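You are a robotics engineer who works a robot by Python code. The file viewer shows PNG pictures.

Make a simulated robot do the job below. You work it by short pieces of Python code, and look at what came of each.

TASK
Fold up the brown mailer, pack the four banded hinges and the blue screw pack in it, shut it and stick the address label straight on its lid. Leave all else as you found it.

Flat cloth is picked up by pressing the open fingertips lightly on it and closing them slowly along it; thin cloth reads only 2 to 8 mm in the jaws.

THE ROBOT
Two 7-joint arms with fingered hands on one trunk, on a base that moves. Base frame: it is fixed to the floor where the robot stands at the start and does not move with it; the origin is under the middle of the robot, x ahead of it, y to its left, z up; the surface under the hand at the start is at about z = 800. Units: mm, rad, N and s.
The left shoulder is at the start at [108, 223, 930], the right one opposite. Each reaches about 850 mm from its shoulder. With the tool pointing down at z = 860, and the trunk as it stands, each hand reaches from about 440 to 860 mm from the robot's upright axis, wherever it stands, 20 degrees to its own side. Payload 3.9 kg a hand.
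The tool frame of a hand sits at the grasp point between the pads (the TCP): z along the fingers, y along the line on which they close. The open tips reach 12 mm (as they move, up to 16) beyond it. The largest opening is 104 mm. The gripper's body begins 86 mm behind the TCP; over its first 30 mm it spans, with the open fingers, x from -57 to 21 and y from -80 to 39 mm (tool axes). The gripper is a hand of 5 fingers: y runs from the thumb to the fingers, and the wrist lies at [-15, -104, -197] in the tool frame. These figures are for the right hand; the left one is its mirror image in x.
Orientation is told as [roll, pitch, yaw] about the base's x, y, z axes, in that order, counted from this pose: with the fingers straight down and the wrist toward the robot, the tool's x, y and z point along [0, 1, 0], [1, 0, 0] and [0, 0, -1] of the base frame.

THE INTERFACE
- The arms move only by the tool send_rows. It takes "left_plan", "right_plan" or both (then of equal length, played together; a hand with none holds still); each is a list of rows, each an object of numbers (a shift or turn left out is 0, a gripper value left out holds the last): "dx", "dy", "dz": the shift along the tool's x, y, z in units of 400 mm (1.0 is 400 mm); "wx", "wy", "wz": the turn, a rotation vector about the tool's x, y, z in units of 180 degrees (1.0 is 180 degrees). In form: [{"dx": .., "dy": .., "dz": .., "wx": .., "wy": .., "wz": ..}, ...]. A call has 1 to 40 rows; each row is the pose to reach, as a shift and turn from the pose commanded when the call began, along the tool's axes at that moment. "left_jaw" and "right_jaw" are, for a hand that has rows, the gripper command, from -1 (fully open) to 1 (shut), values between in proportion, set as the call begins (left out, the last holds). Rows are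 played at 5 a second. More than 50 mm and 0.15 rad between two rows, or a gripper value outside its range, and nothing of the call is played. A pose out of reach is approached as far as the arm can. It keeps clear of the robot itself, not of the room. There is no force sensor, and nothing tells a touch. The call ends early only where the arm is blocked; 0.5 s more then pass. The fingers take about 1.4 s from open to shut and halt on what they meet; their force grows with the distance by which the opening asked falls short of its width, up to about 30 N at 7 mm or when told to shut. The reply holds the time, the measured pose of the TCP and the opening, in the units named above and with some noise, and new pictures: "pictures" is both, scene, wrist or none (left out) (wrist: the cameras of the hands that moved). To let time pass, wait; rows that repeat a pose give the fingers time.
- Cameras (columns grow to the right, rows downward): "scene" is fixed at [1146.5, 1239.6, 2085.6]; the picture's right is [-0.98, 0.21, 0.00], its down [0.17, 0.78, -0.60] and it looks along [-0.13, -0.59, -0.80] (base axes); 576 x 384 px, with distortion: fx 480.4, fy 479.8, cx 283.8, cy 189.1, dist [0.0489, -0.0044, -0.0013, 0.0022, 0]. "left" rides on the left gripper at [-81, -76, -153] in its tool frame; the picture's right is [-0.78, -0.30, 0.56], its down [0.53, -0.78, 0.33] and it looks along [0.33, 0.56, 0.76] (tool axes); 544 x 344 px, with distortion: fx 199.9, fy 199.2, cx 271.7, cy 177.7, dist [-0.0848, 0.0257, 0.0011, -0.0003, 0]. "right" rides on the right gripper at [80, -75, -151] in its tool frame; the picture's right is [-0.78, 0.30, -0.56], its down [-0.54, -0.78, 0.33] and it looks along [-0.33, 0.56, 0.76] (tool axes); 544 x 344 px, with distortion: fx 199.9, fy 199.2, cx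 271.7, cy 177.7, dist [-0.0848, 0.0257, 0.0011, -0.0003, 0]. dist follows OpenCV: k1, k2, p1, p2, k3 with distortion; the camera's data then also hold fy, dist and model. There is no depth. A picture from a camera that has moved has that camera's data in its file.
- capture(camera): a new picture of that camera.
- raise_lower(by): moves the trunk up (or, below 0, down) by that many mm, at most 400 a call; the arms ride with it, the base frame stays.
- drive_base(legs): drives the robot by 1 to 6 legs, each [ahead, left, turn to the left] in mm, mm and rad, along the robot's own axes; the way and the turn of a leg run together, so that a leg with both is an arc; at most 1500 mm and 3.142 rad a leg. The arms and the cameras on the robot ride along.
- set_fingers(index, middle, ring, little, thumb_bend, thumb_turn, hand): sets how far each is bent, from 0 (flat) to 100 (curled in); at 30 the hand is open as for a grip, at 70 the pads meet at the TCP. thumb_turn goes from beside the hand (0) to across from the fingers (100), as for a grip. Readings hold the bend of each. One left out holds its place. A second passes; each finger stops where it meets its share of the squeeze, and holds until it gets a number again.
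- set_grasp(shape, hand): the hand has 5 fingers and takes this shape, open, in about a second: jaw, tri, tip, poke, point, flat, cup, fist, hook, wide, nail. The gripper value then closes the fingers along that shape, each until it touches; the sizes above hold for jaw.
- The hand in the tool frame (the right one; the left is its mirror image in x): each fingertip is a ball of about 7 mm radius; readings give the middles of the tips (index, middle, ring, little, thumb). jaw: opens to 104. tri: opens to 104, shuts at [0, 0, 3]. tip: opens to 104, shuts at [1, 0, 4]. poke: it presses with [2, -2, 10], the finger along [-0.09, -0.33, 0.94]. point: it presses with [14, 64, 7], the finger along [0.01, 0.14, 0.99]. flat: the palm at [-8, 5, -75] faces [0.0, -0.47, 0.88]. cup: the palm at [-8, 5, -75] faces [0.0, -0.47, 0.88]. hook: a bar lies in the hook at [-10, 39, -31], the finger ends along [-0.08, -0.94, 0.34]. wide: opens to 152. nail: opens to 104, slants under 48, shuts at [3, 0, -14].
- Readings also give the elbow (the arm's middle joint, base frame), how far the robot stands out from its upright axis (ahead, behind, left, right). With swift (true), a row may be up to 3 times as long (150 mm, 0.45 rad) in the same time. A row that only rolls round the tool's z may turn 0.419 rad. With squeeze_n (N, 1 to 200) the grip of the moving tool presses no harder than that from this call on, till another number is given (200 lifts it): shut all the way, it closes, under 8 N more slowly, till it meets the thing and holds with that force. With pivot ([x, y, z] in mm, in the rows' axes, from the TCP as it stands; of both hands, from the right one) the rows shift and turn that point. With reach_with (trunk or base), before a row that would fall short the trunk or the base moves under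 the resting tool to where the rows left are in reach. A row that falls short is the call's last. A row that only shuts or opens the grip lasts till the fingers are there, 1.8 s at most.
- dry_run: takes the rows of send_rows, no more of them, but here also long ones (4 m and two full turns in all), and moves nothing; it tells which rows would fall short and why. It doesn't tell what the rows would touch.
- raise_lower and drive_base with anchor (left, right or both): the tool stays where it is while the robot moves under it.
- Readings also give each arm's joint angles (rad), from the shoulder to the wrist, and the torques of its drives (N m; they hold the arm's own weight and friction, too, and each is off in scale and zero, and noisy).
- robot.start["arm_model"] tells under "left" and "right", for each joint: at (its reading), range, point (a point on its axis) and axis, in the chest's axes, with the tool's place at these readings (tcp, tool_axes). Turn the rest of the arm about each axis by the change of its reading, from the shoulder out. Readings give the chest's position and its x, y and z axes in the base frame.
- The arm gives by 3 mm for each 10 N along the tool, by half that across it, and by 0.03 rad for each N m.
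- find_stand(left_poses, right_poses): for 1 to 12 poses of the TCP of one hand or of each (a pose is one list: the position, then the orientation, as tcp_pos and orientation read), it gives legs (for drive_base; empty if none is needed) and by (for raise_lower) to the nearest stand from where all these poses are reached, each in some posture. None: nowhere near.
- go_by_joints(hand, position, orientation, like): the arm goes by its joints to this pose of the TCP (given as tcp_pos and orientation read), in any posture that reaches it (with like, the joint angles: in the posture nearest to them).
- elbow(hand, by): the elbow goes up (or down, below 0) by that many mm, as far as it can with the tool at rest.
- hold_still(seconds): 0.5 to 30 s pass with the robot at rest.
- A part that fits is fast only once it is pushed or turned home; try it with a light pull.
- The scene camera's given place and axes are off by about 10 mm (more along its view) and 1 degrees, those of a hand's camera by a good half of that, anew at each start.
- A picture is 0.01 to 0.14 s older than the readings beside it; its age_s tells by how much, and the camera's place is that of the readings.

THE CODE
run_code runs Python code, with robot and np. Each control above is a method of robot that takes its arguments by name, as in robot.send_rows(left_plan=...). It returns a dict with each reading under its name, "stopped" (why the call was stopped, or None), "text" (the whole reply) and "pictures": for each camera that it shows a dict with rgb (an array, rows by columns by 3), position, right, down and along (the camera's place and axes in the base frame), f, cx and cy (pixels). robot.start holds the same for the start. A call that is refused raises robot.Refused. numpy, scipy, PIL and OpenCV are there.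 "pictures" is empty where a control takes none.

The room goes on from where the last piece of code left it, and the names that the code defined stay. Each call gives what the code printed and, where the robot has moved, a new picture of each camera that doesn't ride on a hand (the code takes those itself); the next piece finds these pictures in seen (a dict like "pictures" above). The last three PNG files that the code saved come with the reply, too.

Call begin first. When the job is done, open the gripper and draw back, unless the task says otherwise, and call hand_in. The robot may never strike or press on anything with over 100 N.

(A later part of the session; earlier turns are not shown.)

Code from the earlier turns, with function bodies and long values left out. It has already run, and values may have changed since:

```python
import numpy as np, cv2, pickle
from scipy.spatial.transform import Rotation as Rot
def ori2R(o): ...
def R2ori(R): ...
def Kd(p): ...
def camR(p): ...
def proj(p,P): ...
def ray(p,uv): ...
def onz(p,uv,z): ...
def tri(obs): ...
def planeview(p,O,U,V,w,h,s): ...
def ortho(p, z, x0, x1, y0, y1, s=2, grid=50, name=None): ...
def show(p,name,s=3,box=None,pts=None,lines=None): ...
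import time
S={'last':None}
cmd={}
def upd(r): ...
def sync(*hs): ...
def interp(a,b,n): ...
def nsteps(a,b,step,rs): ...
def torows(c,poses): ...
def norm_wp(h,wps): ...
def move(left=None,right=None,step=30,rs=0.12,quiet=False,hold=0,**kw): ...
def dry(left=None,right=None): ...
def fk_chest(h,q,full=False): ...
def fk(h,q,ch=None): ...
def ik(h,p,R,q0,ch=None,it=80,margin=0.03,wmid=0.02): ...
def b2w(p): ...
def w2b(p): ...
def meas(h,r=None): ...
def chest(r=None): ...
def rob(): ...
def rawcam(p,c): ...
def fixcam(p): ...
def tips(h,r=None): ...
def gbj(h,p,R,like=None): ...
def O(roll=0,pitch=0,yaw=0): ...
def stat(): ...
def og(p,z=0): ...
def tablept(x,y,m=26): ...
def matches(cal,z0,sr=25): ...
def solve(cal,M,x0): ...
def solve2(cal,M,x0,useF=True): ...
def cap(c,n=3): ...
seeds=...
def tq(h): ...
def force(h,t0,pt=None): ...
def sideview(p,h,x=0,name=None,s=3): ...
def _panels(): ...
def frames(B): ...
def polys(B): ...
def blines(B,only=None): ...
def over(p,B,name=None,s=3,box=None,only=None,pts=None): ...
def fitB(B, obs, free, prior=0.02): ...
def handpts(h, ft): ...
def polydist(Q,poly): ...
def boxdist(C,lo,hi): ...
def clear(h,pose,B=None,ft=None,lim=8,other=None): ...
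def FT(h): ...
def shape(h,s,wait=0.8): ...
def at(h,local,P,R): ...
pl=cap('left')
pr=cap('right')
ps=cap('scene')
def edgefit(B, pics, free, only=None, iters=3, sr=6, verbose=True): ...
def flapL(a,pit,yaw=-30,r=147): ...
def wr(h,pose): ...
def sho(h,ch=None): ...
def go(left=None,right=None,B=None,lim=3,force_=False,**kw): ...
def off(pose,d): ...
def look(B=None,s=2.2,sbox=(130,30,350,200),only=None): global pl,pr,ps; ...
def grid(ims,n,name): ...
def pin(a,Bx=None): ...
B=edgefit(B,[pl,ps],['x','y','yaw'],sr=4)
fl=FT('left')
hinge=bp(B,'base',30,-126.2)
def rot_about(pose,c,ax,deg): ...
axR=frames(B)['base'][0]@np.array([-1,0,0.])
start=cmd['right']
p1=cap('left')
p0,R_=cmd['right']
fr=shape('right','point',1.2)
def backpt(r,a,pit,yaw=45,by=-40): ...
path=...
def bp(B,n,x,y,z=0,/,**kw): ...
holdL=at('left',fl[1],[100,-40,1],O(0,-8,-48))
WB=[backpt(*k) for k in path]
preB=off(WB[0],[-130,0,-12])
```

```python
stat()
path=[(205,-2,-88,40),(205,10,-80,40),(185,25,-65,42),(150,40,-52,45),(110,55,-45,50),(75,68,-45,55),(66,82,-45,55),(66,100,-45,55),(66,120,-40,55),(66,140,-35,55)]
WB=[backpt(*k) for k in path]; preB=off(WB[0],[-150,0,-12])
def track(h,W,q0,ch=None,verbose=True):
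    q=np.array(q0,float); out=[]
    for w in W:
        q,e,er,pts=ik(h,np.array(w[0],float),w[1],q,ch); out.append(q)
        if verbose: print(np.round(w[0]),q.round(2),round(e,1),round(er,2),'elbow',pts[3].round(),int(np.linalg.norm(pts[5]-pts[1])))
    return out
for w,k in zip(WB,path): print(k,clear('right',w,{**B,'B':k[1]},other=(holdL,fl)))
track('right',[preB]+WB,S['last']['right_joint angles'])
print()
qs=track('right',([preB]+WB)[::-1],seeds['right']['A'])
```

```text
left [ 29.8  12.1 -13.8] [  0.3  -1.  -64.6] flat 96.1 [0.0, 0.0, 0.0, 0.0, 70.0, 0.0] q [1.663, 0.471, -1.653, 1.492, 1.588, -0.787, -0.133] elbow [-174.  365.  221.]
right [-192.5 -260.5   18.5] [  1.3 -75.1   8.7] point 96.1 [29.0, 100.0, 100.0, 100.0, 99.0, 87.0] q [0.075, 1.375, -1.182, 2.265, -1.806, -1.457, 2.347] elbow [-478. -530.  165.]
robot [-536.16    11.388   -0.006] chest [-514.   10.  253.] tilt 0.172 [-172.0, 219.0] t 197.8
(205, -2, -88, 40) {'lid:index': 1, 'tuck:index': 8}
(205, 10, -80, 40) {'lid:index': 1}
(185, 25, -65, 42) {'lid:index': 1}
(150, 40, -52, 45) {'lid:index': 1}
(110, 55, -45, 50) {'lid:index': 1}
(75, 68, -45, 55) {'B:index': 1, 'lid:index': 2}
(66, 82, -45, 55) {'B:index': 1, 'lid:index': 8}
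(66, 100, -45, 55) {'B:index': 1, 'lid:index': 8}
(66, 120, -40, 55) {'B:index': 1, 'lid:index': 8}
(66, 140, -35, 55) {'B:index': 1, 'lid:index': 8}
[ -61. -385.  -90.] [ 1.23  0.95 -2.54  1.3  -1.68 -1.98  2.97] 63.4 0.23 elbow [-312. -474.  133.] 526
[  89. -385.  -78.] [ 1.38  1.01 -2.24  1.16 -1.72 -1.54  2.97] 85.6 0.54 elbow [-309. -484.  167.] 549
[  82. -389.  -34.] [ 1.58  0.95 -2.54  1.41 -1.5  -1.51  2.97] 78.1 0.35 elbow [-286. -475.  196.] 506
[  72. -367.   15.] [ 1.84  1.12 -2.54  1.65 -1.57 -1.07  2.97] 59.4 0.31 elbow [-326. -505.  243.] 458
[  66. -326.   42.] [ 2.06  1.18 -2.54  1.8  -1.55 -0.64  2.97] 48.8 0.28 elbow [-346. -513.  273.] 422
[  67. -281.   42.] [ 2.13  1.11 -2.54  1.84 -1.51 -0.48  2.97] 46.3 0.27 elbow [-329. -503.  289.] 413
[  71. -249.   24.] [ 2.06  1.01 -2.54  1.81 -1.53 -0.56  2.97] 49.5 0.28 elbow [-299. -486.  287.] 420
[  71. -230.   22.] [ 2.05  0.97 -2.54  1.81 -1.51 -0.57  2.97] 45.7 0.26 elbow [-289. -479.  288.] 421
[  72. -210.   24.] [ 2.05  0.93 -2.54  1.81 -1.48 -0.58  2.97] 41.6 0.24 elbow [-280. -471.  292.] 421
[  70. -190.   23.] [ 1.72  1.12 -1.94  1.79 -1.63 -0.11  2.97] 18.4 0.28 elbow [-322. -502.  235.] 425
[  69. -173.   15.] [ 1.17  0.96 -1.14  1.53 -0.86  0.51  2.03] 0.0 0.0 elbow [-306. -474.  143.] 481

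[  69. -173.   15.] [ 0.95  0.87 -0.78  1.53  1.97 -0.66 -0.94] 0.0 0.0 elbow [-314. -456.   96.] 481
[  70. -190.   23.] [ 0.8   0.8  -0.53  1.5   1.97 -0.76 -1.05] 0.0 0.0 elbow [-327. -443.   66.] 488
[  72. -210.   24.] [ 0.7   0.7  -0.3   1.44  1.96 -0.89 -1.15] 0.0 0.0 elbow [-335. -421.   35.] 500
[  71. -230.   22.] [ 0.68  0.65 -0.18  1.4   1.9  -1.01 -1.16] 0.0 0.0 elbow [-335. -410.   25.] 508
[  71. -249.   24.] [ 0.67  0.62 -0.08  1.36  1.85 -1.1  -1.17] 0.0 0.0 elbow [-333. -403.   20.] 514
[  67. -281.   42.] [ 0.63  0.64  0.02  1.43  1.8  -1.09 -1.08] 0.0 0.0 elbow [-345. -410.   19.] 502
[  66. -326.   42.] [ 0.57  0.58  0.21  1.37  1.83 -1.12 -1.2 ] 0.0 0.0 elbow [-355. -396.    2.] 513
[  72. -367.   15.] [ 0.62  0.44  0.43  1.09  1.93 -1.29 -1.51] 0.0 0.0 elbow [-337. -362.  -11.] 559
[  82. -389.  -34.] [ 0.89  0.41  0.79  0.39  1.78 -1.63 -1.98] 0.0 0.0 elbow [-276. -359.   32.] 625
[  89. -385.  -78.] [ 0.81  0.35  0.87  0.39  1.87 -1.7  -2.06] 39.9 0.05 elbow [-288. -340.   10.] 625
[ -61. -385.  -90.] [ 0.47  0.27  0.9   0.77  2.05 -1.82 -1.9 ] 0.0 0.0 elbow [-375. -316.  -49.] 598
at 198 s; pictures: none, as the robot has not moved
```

```python
path=[(165,-1.5,-80,15,-135),(165,8,-78,18,-135),(160,20,-70,25,-120),(140,35,-58,35,-85),(110,52,-48,45,-60),(75,68,-45,55,-45),(66,82,-45,55),(66,100,-45,55),(66,120,-40,55),(66,140,-35,55)]
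WB=[backpt(*k) for k in path]; preB=off(WB[0],[-90,-15,-6])
for w,k in zip(WB,path): print(k,clear('right',w,{**B,'B':k[1]},other=(holdL,fl)))
qs=track('right',([preB]+WB)[::-1],seeds['right']['A'])
```

```text
(165, -1.5, -80, 15, -135) {'dR:index': 0}
(165, 8, -78, 18, -135) {'dR:index': 0}
(160, 20, -70, 25, -120) {'lid:index': 2, 'dR:index': 0}
(140, 35, -58, 35, -85) {'lid:index': 0, 'dR:index': 4}
(110, 52, -48, 45, -60) {'lid:index': 1}
(75, 68, -45, 55, -45) {'B:index': 1, 'lid:index': 2}
(66, 82, -45, 55) {'B:index': 1, 'lid:index': 8}
(66, 100, -45, 55) {'B:index': 1, 'lid:index': 8}
(66, 120, -40, 55) {'B:index': 1, 'lid:index': 8}
(66, 140, -35, 55) {'B:index': 1, 'lid:index': 8}
[  69. -173.   15.] [ 0.95  0.87 -0.78  1.53  1.97 -0.66 -0.94] 0.0 0.0 elbow [-314. -456.   96.] 481
[  70. -190.   23.] [ 0.8   0.8  -0.53  1.5   1.97 -0.76 -1.05] 0.0 0.0 elbow [-327. -443.   66.] 488
[  72. -210.   24.] [ 0.7   0.7  -0.3   1.44  1.96 -0.89 -1.15] 0.0 0.0 elbow [-335. -421.   35.] 500
[  71. -230.   22.] [ 0.68  0.65 -0.18  1.4   1.9  -1.01 -1.16] 0.0 0.0 elbow [-335. -410.   25.] 508
[  66. -249.   24.] [ 0.66  0.62 -0.08  1.38  1.86 -1.09 -1.16] 0.0 0.0 elbow [-337. -404.   19.] 510
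[  44. -282.   36.] [ 0.46  0.63  0.1   1.58  1.79 -0.97 -1.06] 0.0 0.0 elbow [-384. -409.   -1.] 471
[  19. -317.   21.] [ 0.27  0.46  0.35  1.66  1.83 -0.92 -1.22] 0.0 0.0 elbow [-432. -364.  -42.] 455
[ -11. -341.  -11.] [ 0.19  0.17  0.59  1.63  1.94 -0.99 -1.55] 0.0 0.0 elbow [-455. -281.  -75.] 460
[ -21. -348.  -46.] [ 0.23 -0.    0.74  1.51  2.03 -1.12 -1.83] 0.0 0.0 elbow [-444. -226.  -80.] 486
[ -20. -347.  -74.] [ 0.27 -0.06  0.81  1.4   2.04 -1.19 -1.96] 0.0 0.0 elbow [-431. -208.  -79.] 507
[-110. -362.  -80.] [ 0.09 -0.1   0.9   1.54  2.12 -1.3  -1.9 ] 0.0 0.0 elbow [-492. -197.  -82.] 480
at 198 s; pictures: none, as the robot has not moved
```

```python
Pf=(np.array([-120,-420,150.]),O(0,-55,0))
print(dry(right=[([-190,-360,60],O(0,-70,0)),Pf]))
go(right=[([-190,-360,60],O(0,-70,0)),Pf],B=B,step=30); 
q=np.array(S['last']['right_joint angles']); print(q)
def flip(q):
    q=np.array(q,float); w=lambda a:(a+np.pi)%(2*np.pi)-np.pi
    q[4]=w(q[4]+np.pi); q[5]=-q[5]; q[6]=w(q[6]+np.pi); return q
print(flip(q))
qs=track('right',[Pf,off(preB,[-40,-30,0]),preB]+WB,flip(q))
```

```text
every row is in reach
right fingertips at the last pose, as now bent (base frame): [[1407.0, -281.0, 1000.0], [1454.0, -357.0, 976.0], [1471.0, -358.0, 977.0], [1484.0, -358.0, 979.0], [1415.0, -321.0, 990.0]]
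right at [-121.8 -420.2  147.8] err [-1.8 -0.2 -2.2] rot 0.005 w 96.1 t 200.2
[ 0.25   2.258 -1.005  2.389 -1.134 -1.157  2.927]
[ 0.25        2.258      -1.005       2.389       2.00759265  1.157      -0.21459265]
[-120. -420.  150.] [ 0.41  2.19 -1.05  2.39  2.02  1.02 -0.29] 0.1 0.0 elbow [-514. -491.  420.] 270
[-150. -392.  -80.] [ 0.21  1.24 -1.21  1.52  1.21  1.58 -0.14] 0.0 0.0 elbow [-469. -518.  125.] 484
[-110. -362.  -80.] [ 0.22  1.16 -1.08  1.53  1.17  1.42 -0.17] 0.0 0.0 elbow [-465. -507.  101.] 482
[ -20. -347.  -74.] [ 0.38  1.01 -0.99  1.39  1.11  1.2  -0.1 ] 0.0 0.0 elbow [-431. -482.   65.] 510
[ -21. -348.  -46.] [ 0.37  1.1  -0.95  1.5   1.11  1.12 -0.06] 0.0 0.0 elbow [-439. -499.   90.] 489
[ -11. -341.  -11.] [ 0.44  1.25 -0.94  1.62  1.07  0.9   0.07] 0.0 0.0 elbow [-439. -520.  136.] 463
[  19. -317.   21.] [ 0.71  1.31 -1.01  1.65  0.74  0.58  0.49] 0.0 0.0 elbow [-421. -526.  165.] 457
[  44. -282.   36.] [ 1.12  1.24 -1.28  1.57  0.17  0.5   1.12] 0.0 0.0 elbow [-378. -518.  181.] 473
[  66. -249.   24.] [ 1.26  1.08 -1.37  1.37 -0.06  0.67  1.32] 0.0 0.0 elbow [-329. -495.  172.] 513
[  71. -230.   22.] [ 1.25  1.05 -1.35  1.38 -0.1   0.63  1.34] 0.0 0.0 elbow [-321. -489.  166.] 510
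[  72. -210.   24.] [ 1.24  1.03 -1.33  1.43 -0.13  0.57  1.36] 0.0 0.0 elbow [-317. -486.  163.] 502
[  70. -190.   23.] [ 1.35  1.02 -1.44  1.49 -0.26  0.48  1.53] 0.0 0.0 elbow [-307. -484.  177.] 490
[  69. -173.   15.] [ 1.45  0.99 -1.57  1.52 -0.38  0.41  1.69] 0.0 0.0 elbow [-294. -478.  192.] 484
at 200 s; pictures: scene
```

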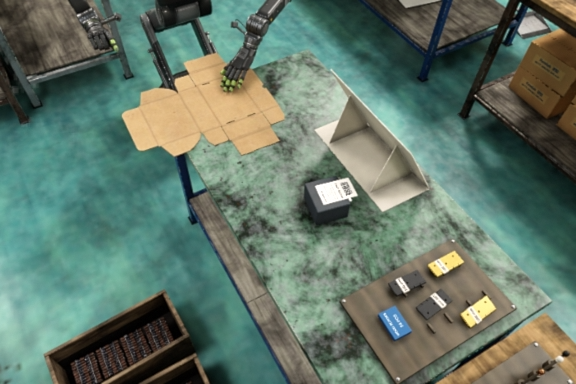

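```python
gbj('right',*Pf,like=qs[0])
go(left=[off(cmd['left'],[0,0,25]),off(holdL,[0,0,20])],step=20); go(left=holdL,step=6)
print(dry(right=[off(preB,[-40,-30,0]),preB]+WB))
go(right=[off(preB,[-50,-40,60]),off(preB,[-30,-20,0]),preB],B=B,step=30)
go(right=WB[0],step=15); print(tips('right')[0]); stat()
look(B,sbox=(90,0,330,200))
```

```text
right gbj None [-120.2 -420.1  149.4] [0.454, 2.185, -1.087, 2.389, 2.004, 1.012, -0.291]
left at [ 21.6  28.7 -11.4] err [-1.1 -0.3  1.1] rot 0.004 w 96.1 t 206.7
left at [ 22.8  29.  -29.2] err [ 0.1 -0.1  3.3] rot 0.011 w 96.1 t 207.9
every row is in reach
right fingertips at the last pose, as now bent (base frame): [[1086.0, -200.0, 850.0], [1179.0, -206.0, 858.0], [1188.0, -192.0, 861.0], [1194.0, -181.0, 864.0], [1124.0, -216.0, 854.0]]
right at [-109.5 -363.   -79.2] err [ 0.1 -1.2  0.6] rot 0.005 w 96.1 t 210.7
right at [ -20.2 -347.1  -75.1] err [-0.5 -0.3 -1.3] rot 0.006 w 96.1 t 212.6
[ -11.92301249 -330.70817449  -13.69528174]
left [ 22.8  27.6 -29.3] [  0.2  -9.3 -48. ] flat 96.1 [0.0, 1.0, 0.0, 0.0, 70.0, 0.0] q [1.62, 0.6, -1.707, 1.728, 1.047, -0.639, 0.538] elbow [-196.  402.  210.]
right [ -20.2 -347.1  -75.1] [ -0.2 -79.7  15.1] point 96.1 [29.0, 100.0, 100.0, 100.0, 99.0, 87.0] q [0.536, 1.063, -1.243, 1.403, 1.239, 1.29, -0.143] elbow [-411. -488.   85.]
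robot [-536.16    11.388   -0.006] chest [-515.   11.  254.] tilt 0.172 [-172.0, 219.0] t 212.6
at 213 s; pictures: scene, a.png, b.png, c.png
```

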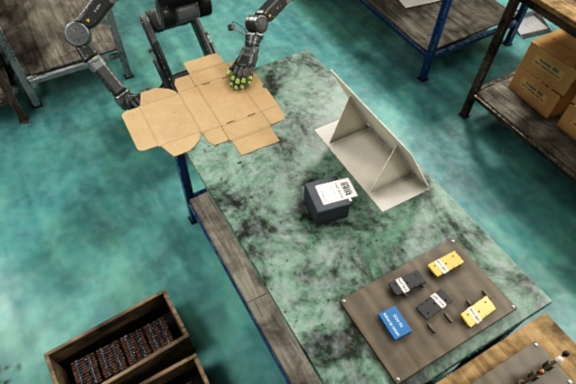

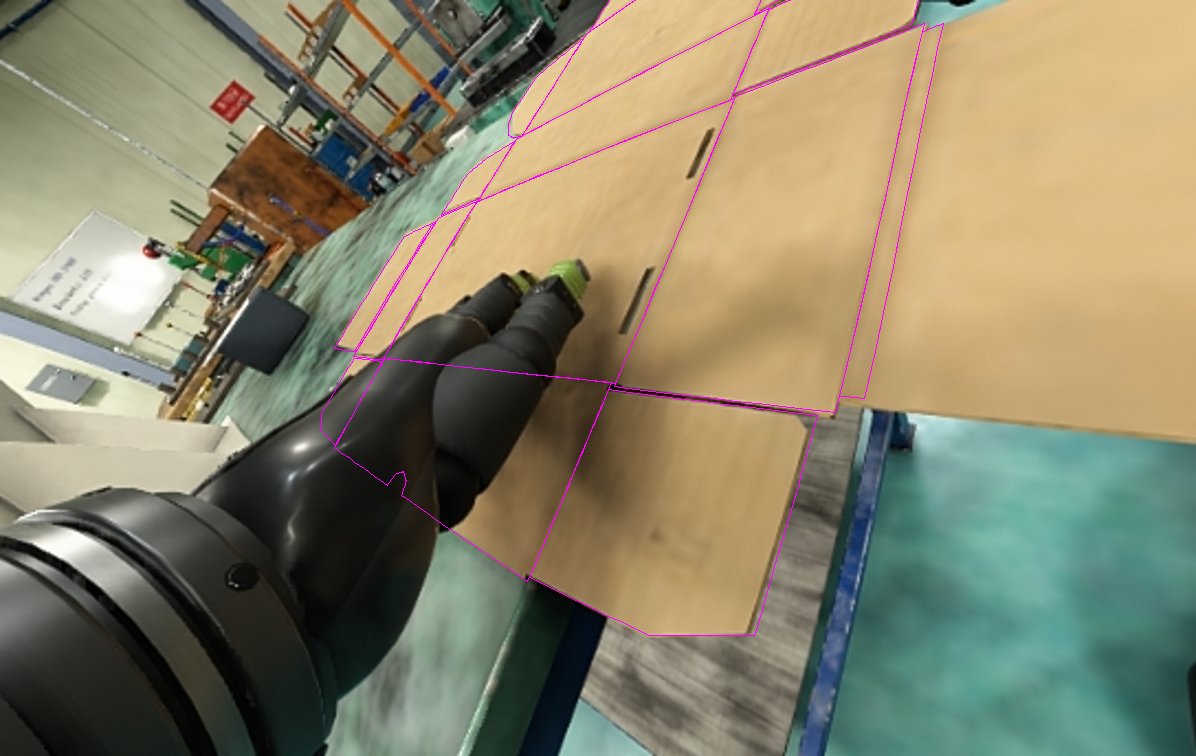

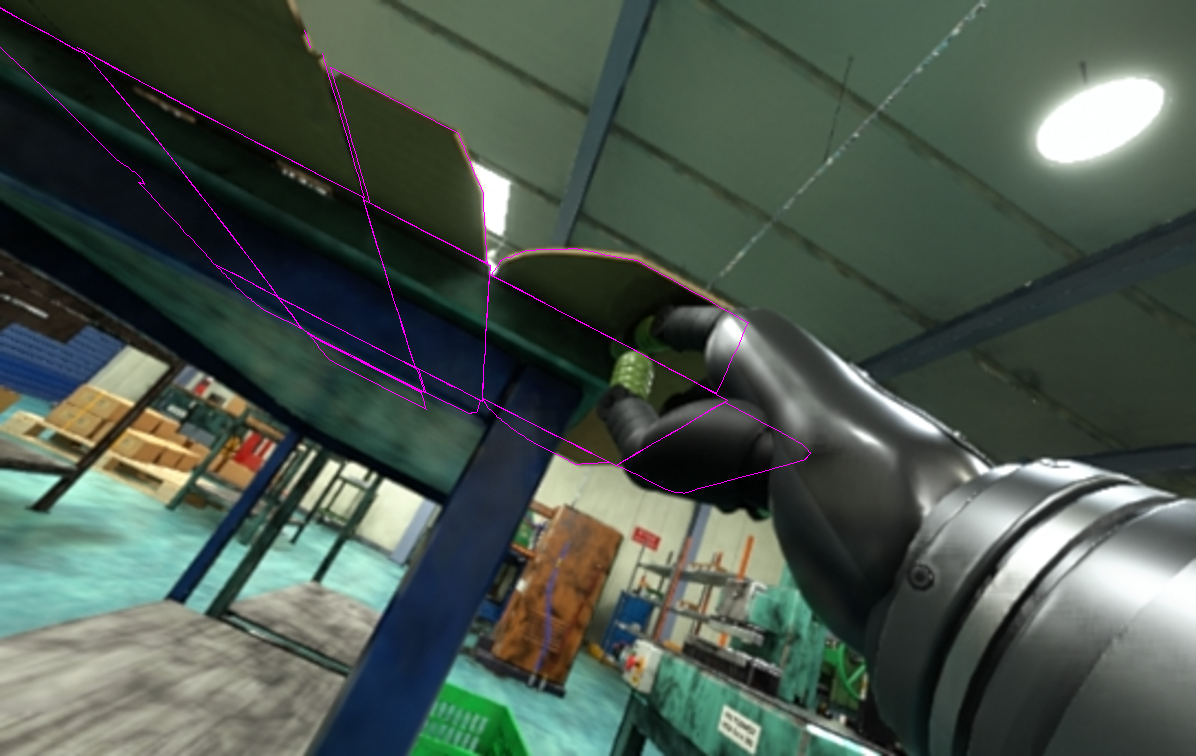

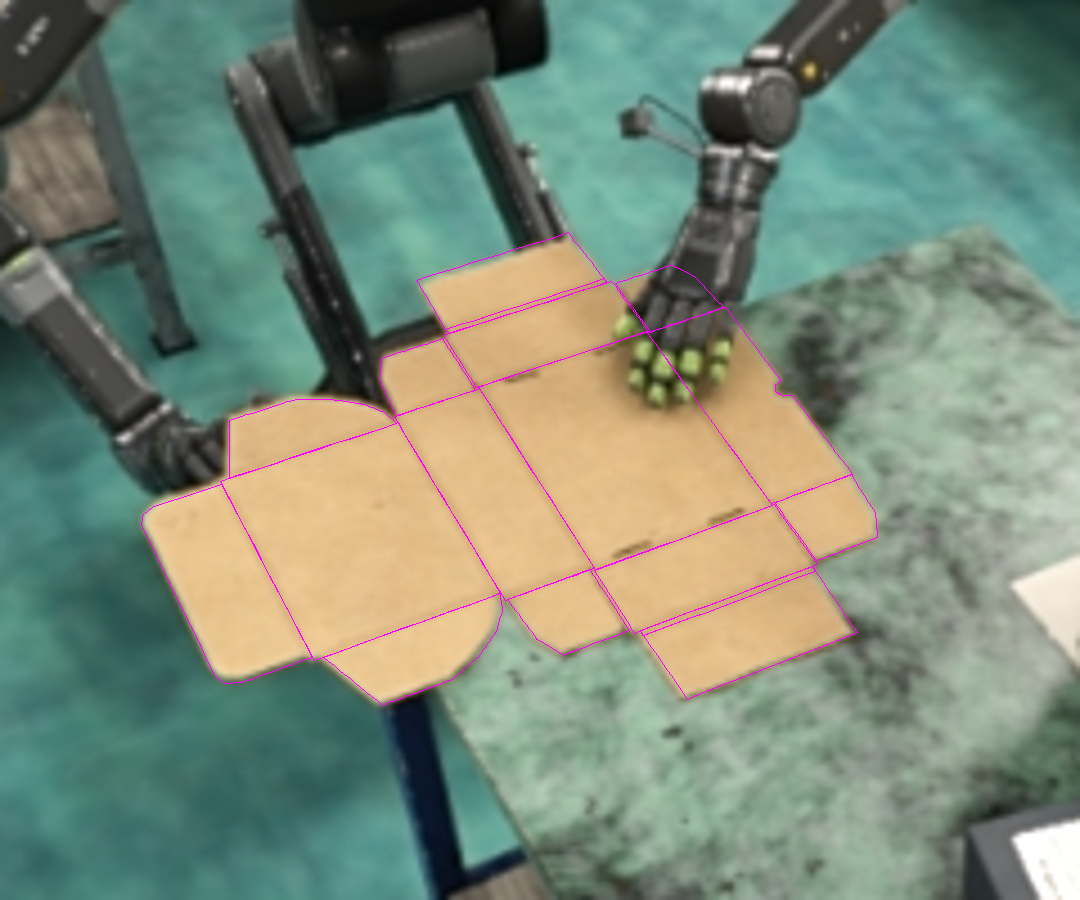

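```python
for y in (-80,-100):
    for yaw in (-30,-40):
        hh=at('left',fl[1],[85,y,-3],O(0,-8,yaw)); print(y,yaw,{k:v for k,v in clear('left',hh,{**B,'B':143,'lid':8},lim=25).items() if k.split(':')[0] in('B','lid','tuck','dR','eBR')})
holdL=at('left',fl[1],[85,-85,-3],O(0,-8,-35))
print(clear('left',holdL,{**B,'B':143,'lid':8},lim=15))
go(left=[off(cmd['left'],[0,0,25]),off(holdL,[0,0,24])],step=20); go(left=holdL,step=6)
go(right=WB[1:4],step=12); s1=cap('scene')
go(right=WB[4:7],step=12)
look({**B,'B':82},sbox=(90,0,330,200)); over(s1,{**B,'B':35},'a.png',4,box=(90,0,330,200))
```

```text
-80 -30 {'B:thumb': 20, 'B:index': 25, 'lid:palm': 19, 'lid:thumb': 23, 'lid:index': 19, 'eBR:thumb': 21, 'dR:palm': 10, 'dR:thumb': 17, 'dR:wrist': -8, 'dR:index': 19}
-80 -40 {'lid:palm': 23, 'lid:index': 24, 'dR:palm': 20, 'dR:wrist': 2, 'dR:index': 25}
-100 -30 {'B:palm': 18, 'B:thumb': 8, 'B:index': 11, 'lid:ring': 23, 'lid:palm': 10, 'lid:middle': 17, 'lid:thumb': 23, 'lid:index': 9, 'eBR:palm': 19, 'eBR:thumb': 11, 'eBR:index': 17, 'dR:ring': 23, 'dR:palm': 0, 'dR:middle': 17, 'dR:thumb': 7, 'dR:wrist': -12, 'dR:index': 9}
-100 -40 {'B:thumb': 15, 'B:index': 17, 'lid:palm': 14, 'lid:middle': 23, 'lid:thumb': 23, 'lid:index': 15, 'eBR:thumb': 17, 'dR:palm': 11, 'dR:middle': 23, 'dR:thumb': 18, 'dR:wrist': -15, 'dR:index': 15}
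{'table:little': 3, 'table:ring': -7, 'table:middle': -8, 'table:thumb': 10, 'table:index': -6, 'base:little': 1, 'base:ring': -8, 'base:middle': -7, 'base:thumb': 8, 'base:index': -7, 'sR:thumb': 7, 'dR:palm': 12, 'dR:wrist': -10}
left at [ -6.5 -35.2 -11.6] err [-0.6 -0.2  0.9] rot 0.004 w 96.1 t 214.3
left at [ -6.  -35.6 -31.8] err [-0.1 -0.5  4.7] rot 0.019 w 0.0 t 215.6
right at [  18.  -318.    20.4] err [-1.1 -0.7 -1. ] rot 0.007 w 0.1 t 218.5
right at [  71.4 -231.5   24.2] err [ 0.  -1.2  2.7] rot 0.015 w 0.1 t 221.0
at 221 s; pictures: scene, b.png, c.png, a.png
```

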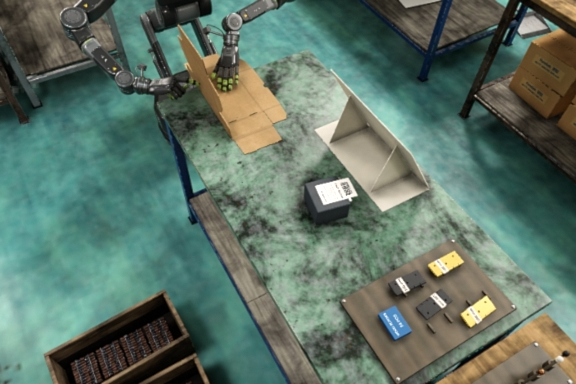

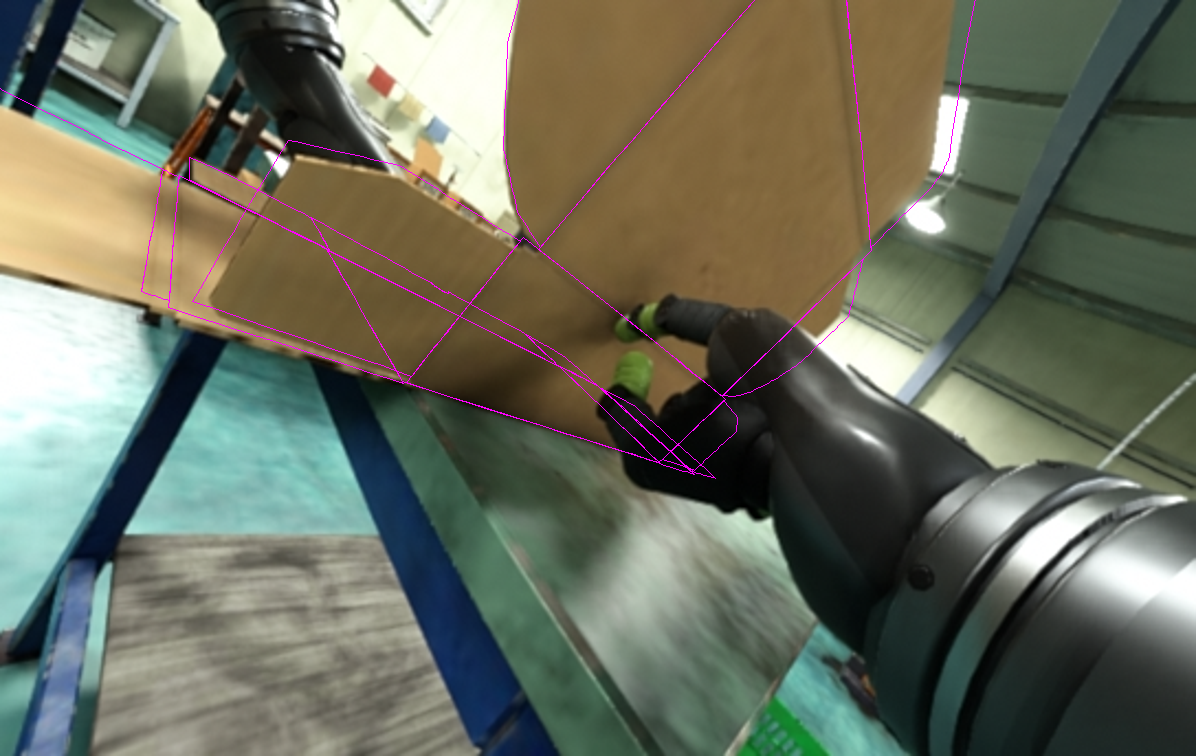

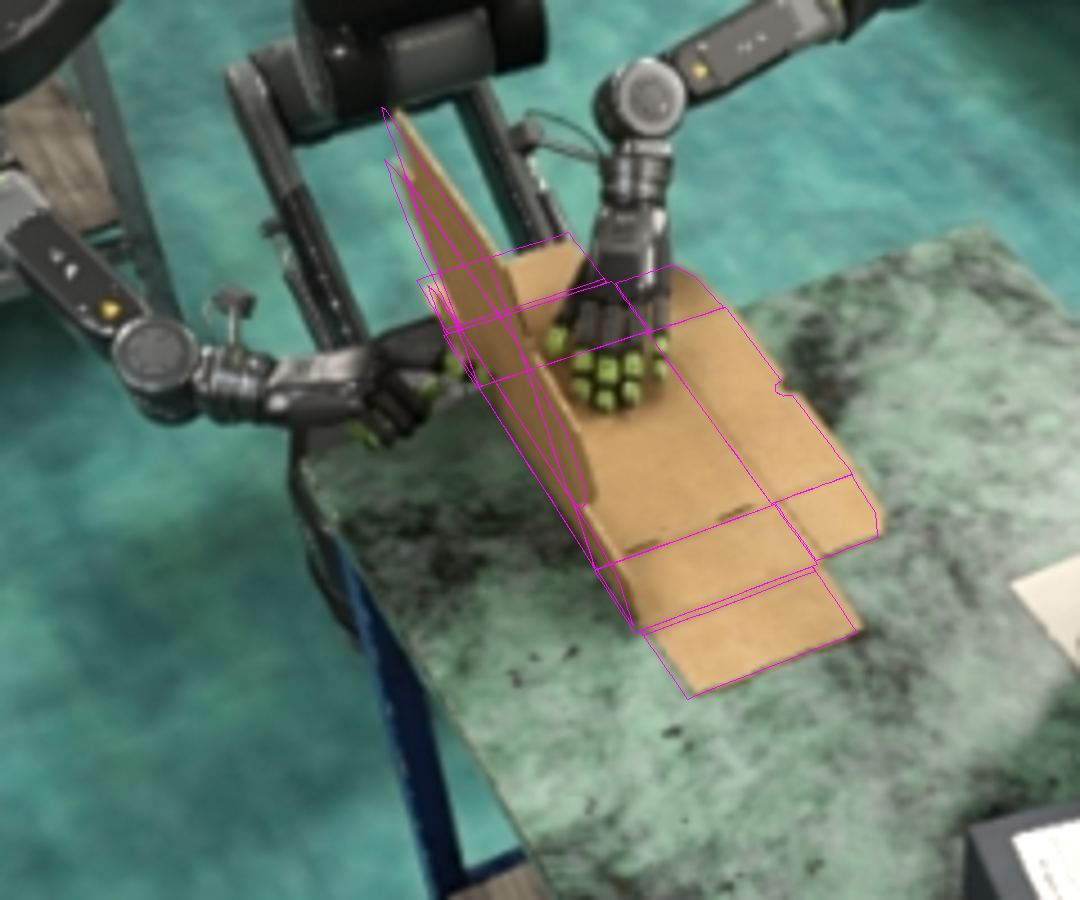

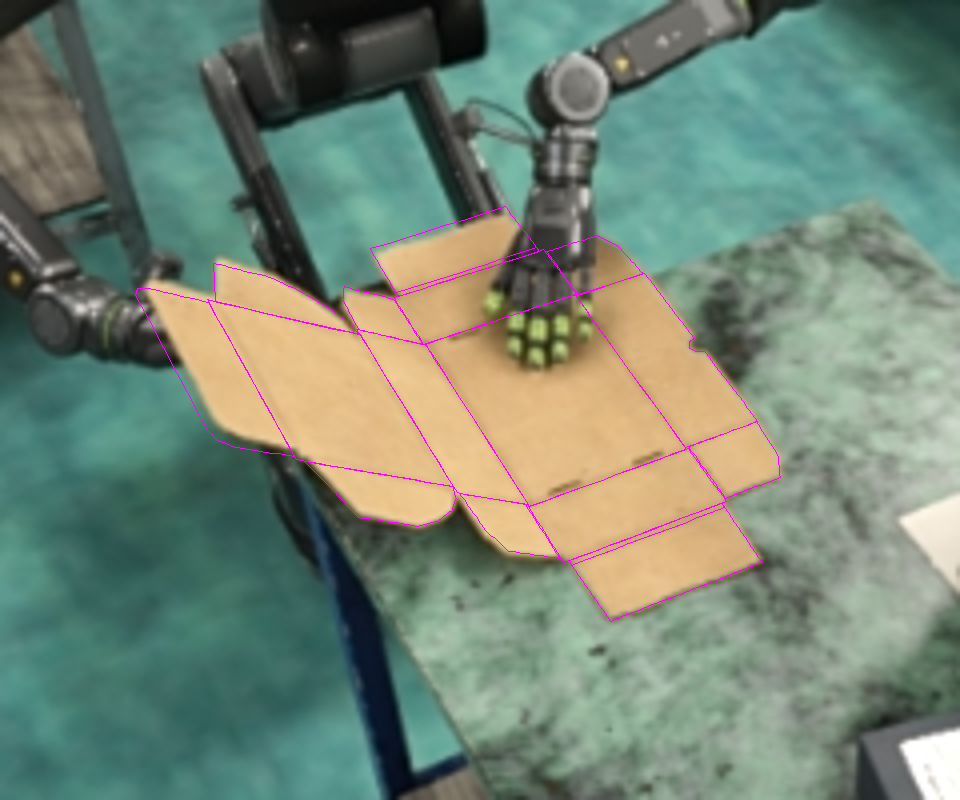

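```python
B['B']=82; B['lid']=2
B=edgefit(B,[pl,pr,ps],['x','y','yaw','B','lid'],sr=5)
print(clear('left',holdL,{**B,'B':120,'lid':5},lim=15))
go(right=[backpt(66,100,-45,55),backpt(66,118,-40,55)],step=10)
r1=cap('right'); s1=cap('scene')
go(right=[backpt(66,100,-45,55),backpt(66,80,-45,55),backpt(66,60,-45,55),off(backpt(66,55,-45,55),[-10,-25,10])],step=10,hold=3)
look({**B,'B':78},sbox=(90,0,330,200)); grid([over(r1,{**B,'B':118},s=1.5),over(s1,{**B,'B':118},s=3,box=(90,0,330,200))],2,'a.png')
```

```text
{'x': 129.68, 'y': -85.46, 'yaw': -90.39, 'B': 72.22, 'lid': 15.02} n 359 med 0.56
{'table:little': 3, 'table:ring': -6, 'table:middle': -8, 'table:thumb': 10, 'table:index': -6, 'base:little': 1, 'base:ring': -8, 'base:middle': -7, 'base:thumb': 8, 'base:index': -8, 'sR:thumb': 7}
right at [  71.8 -188.9   30.8] err [-0.8  2.4  6.8] rot 0.029 w 0.1 t 222.6
right at [  63.3 -281.2   16.3] err [-0.9  0.4 -0. ] rot 0.006 w 95.8 t 226.2
at 226 s; pictures: scene, b.png, c.png, a.png
```

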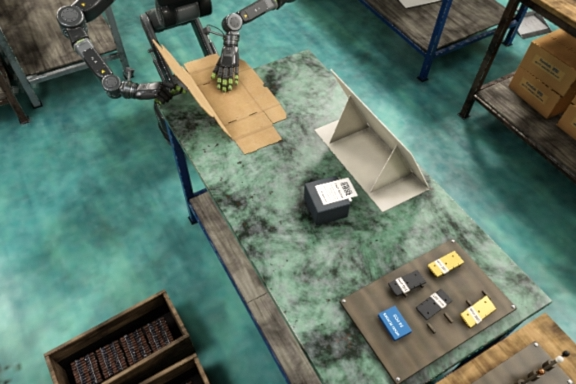

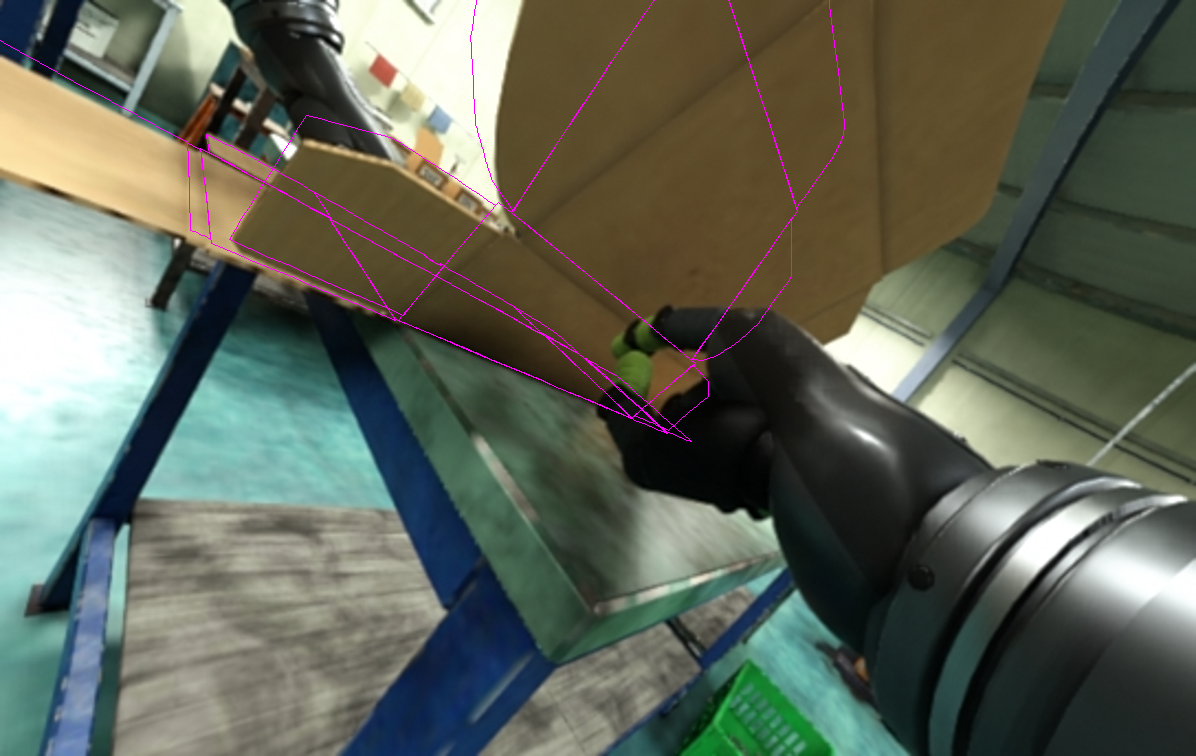

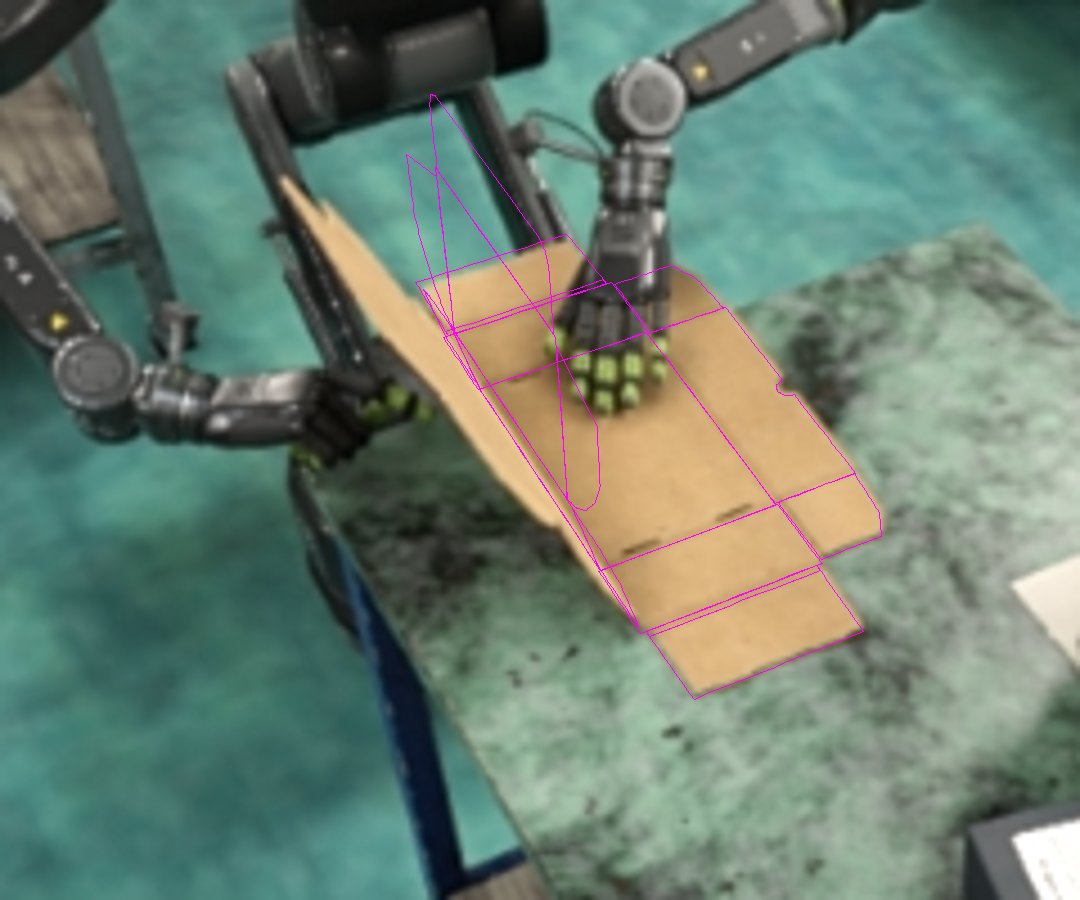

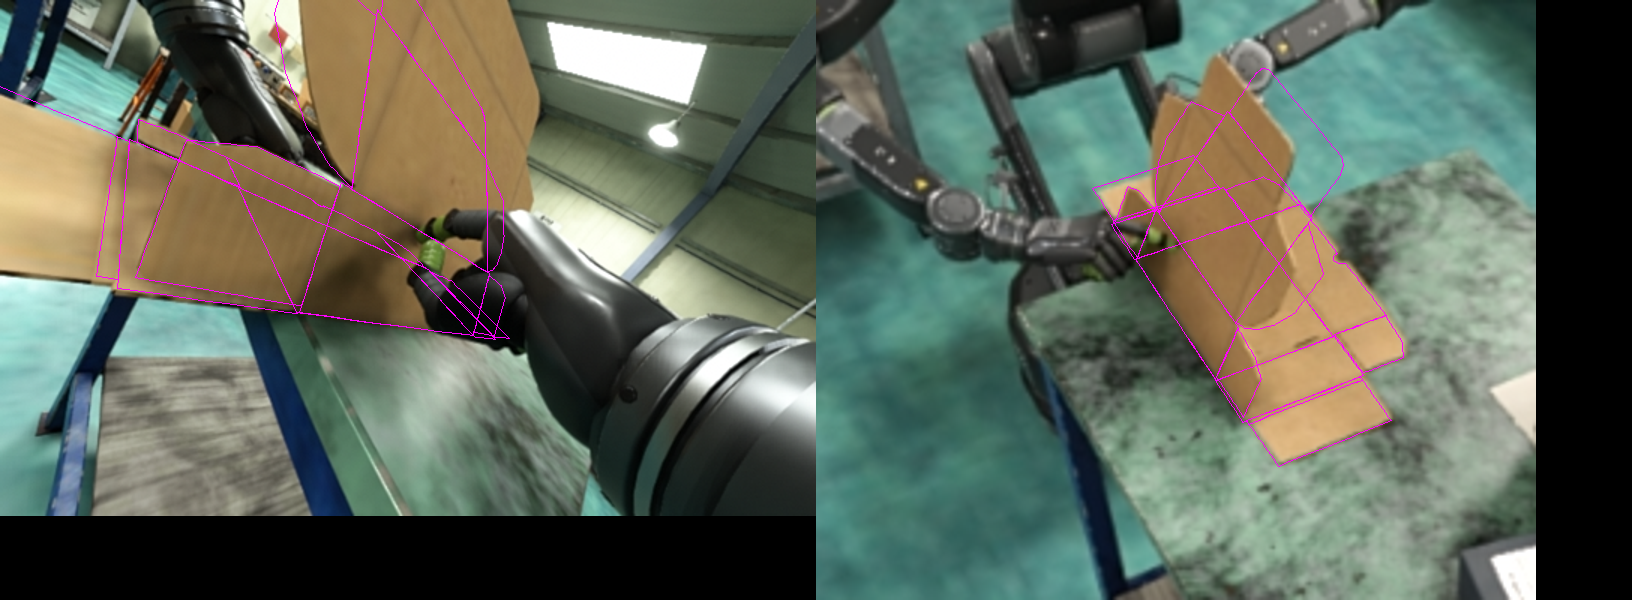

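```python
print(FT('right'),S['last']['right_bend'],r1['hands']['right'][1])
B1=edgefit({**B,'B':118,'lid':0},[r1,s1],['B','lid'],sr=6,only=['B','eBR','eBL','lid','dR','dL','tuck'])
B=edgefit({**B,'B':68,'lid':0},[pl,pr,ps],['x','y','yaw','B','lid'],sr=6)
over(pr,B,'b.png',2);over(ps,B,'c.png',4,box=(90,0,330,200))
```

```text
[[ 14.2  63.4  -0.2]
 [ -9.4  -6.6 -57.5]
 [-24.8  -9.1 -63.2]
 [-37.2  -9.2 -67. ]
 [ 18.   30.6 -27.4]] [29.0, 100.0, 100.0, 100.0, 99.0, 87.0] [[ 14.7  64.   -0.4]
 [ -9.4  -6.6 -57.5]
 [-24.8  -9.1 -63.2]
 [-37.2  -9.2 -67. ]
 [ 18.   30.6 -27.4]]
{'B': 107.18, 'lid': 10.15} n 109 med 0.88
{'x': 131.01, 'y': -85.15, 'yaw': -89.76, 'B': 46.42, 'lid': 33.77} n 354 med 0.9
at 226 s; pictures: b.png, c.png
```

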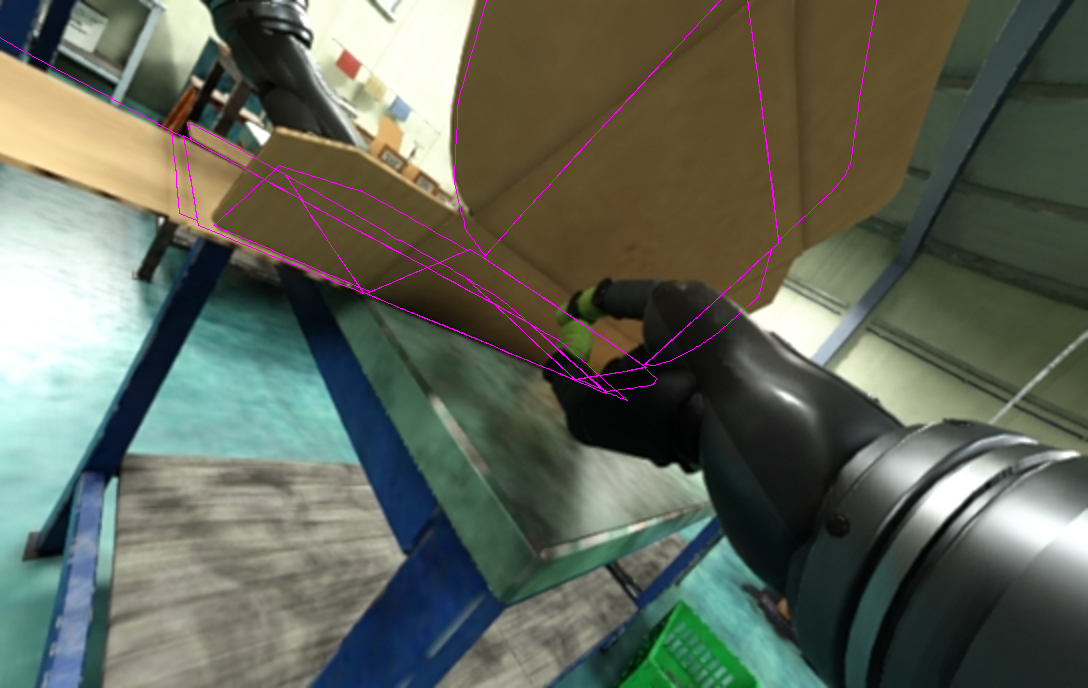

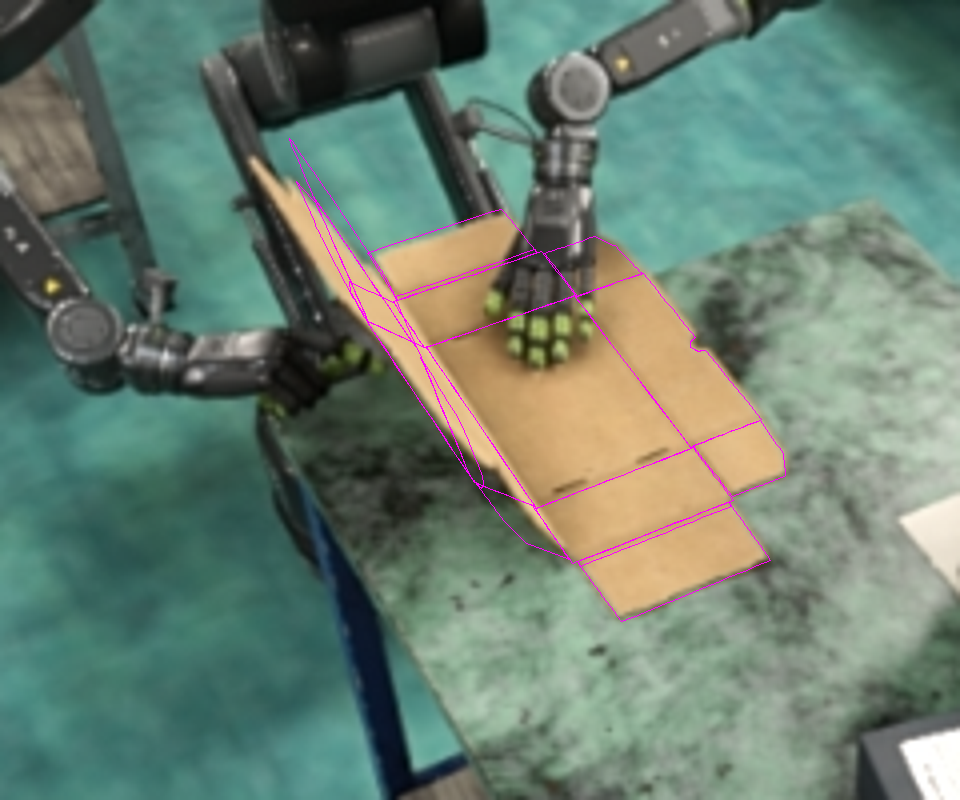

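```python
lib7=r'''
from scipy.optimize import minimize
def cardmap(p):
    if 'cm' in p: return p['cm']
    im=p['rgb'].astype(np.float32)+4; s=im.sum(2); r,g,b=[im[...,i]/s for i in range(3)]
    sg=lambda x:1/(1+np.exp(-np.clip(x,-30,30)))
    c=sg((r-g-0.008)/0.012)*sg((r-b-0.10)/0.02)
    w=np.ones_like(c)
    m=np.zeros(c.shape,np.uint8)
    for h,((pp,R),ft) in p['hands'].items():
        C,Rr,N=handpts(h,ft); C=C@R.T+pp; uv=proj(p,C); z=(C-p['position'])@p['along']
        for (u,v),r_,zz,nm in zip(uv,Rr,z,N):
            if zz>25 and u>-5000 and not(nm=='cam' and h==p['cam']): cv2.circle(m,(int(u),int(v)),int((r_+8)*p['f']/zz),1,-1)
    gray=(np.abs(r-g)<0.025)&(np.abs(g-b)<0.03)&(s<400)
    w[((m>0)|gray)&(c<0.5)]=0
    p['cm']=(2*c-1)*w; return p['cm']
def silh(p,P,ss=2):
    H,Wd=p['rgb'].shape[:2]; m=np.zeros((H*ss,Wd*ss),np.uint8); Rc=camR(p)
    for n,Q in P.items():
        t=np.linspace(0,1,5,endpoint=False)[None,:,None]; D=(Q[:,None]*(1-t)+np.roll(Q,-1,0)[:,None]*t).reshape(-1,3)
        X=(D-p['position'])@Rc.T; X[:,2]=np.maximum(X[:,2],5)
        xy=X[:,:2]/X[:,2:]; r2=np.minimum((xy**2).sum(1),3.0); d=p['dist']; xy=np.clip(xy*(1+d[0]*r2+d[1]*r2*r2)[:,None],-30,30)
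        uv=(xy*[p['f'],p['fy']]+[p['cx'],p['cy']]+.5)*ss-.5
        cv2.fillPoly(m,[np.round(uv*16).astype(np.int32)],255,shift=4)
    return cv2.resize(m,(Wd,H),interpolation=cv2.INTER_AREA)
def sfit(B,pics,free,steps=(8,4,2,1,.5),wts=None):
    B=dict(B)
    def sc(Bx):
        P=polys(Bx); return sum(float((silh(p,P)*cardmap(p)).sum())/255*(3 if p['cam']=='scene' else 1) for p in pics)
    best=sc(B)
    dirs=[{k:(0.25 if k=='yaw' else .5 if k in 'xy' else 1)} for k in free]
    for a,b,f in (('B','lid',-1.5),('sR','iR',-2),('sL','iL',-2),('lid','tuck',-3)):
        if a in free and b in free: dirs.append({a:1,b:f})
    for st in steps:
        for it in range(8):
            imp=False
            for d in dirs:
                for s in (1,-1):
                    Bx={**B,**{k:B.get(k,0)+s*st*v for k,v in d.items()}}; v=sc(Bx)
                    if v>best+0.3: best=v;B=Bx;imp=True;break
            if not imp: break
    for k in free: B[k]=round(float(B.get(k,0)),2)
    print({k:B[k] for k in free}); return B
'''
open('lib7.py','w').write(lib7); exec(lib7)
t=time.time()
B=sfit({**B,'B':66,'lid':0,'x':130,'yaw':-90.3},[pl,pr,ps],['x','y','yaw','B','lid','sR'])
B1=sfit({**B,'B':115,'lid':0},[r1,s1],['B','lid']); print(time.time()-t)
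over(pr,B,'b.png',2);over(ps,B,'c.png',4,box=(90,0,330,200))
grid([show(p,None,6,box=(250,120,340,200),pts=p['hands']['right'][1]@p['hands']['right'][0][1].T+p['hands']['right'][0][0]) for p in (r1,pr)],2,'a.png')
```

```text
{'x': 128.5, 'y': -83.9, 'yaw': -90.42, 'B': 63.5, 'lid': 1.25, 'sR': -3.5}
{'B': 118.0, 'lid': -4.5}
4.805485010147095
at 226 s; pictures: b.png, c.png, a.png
```

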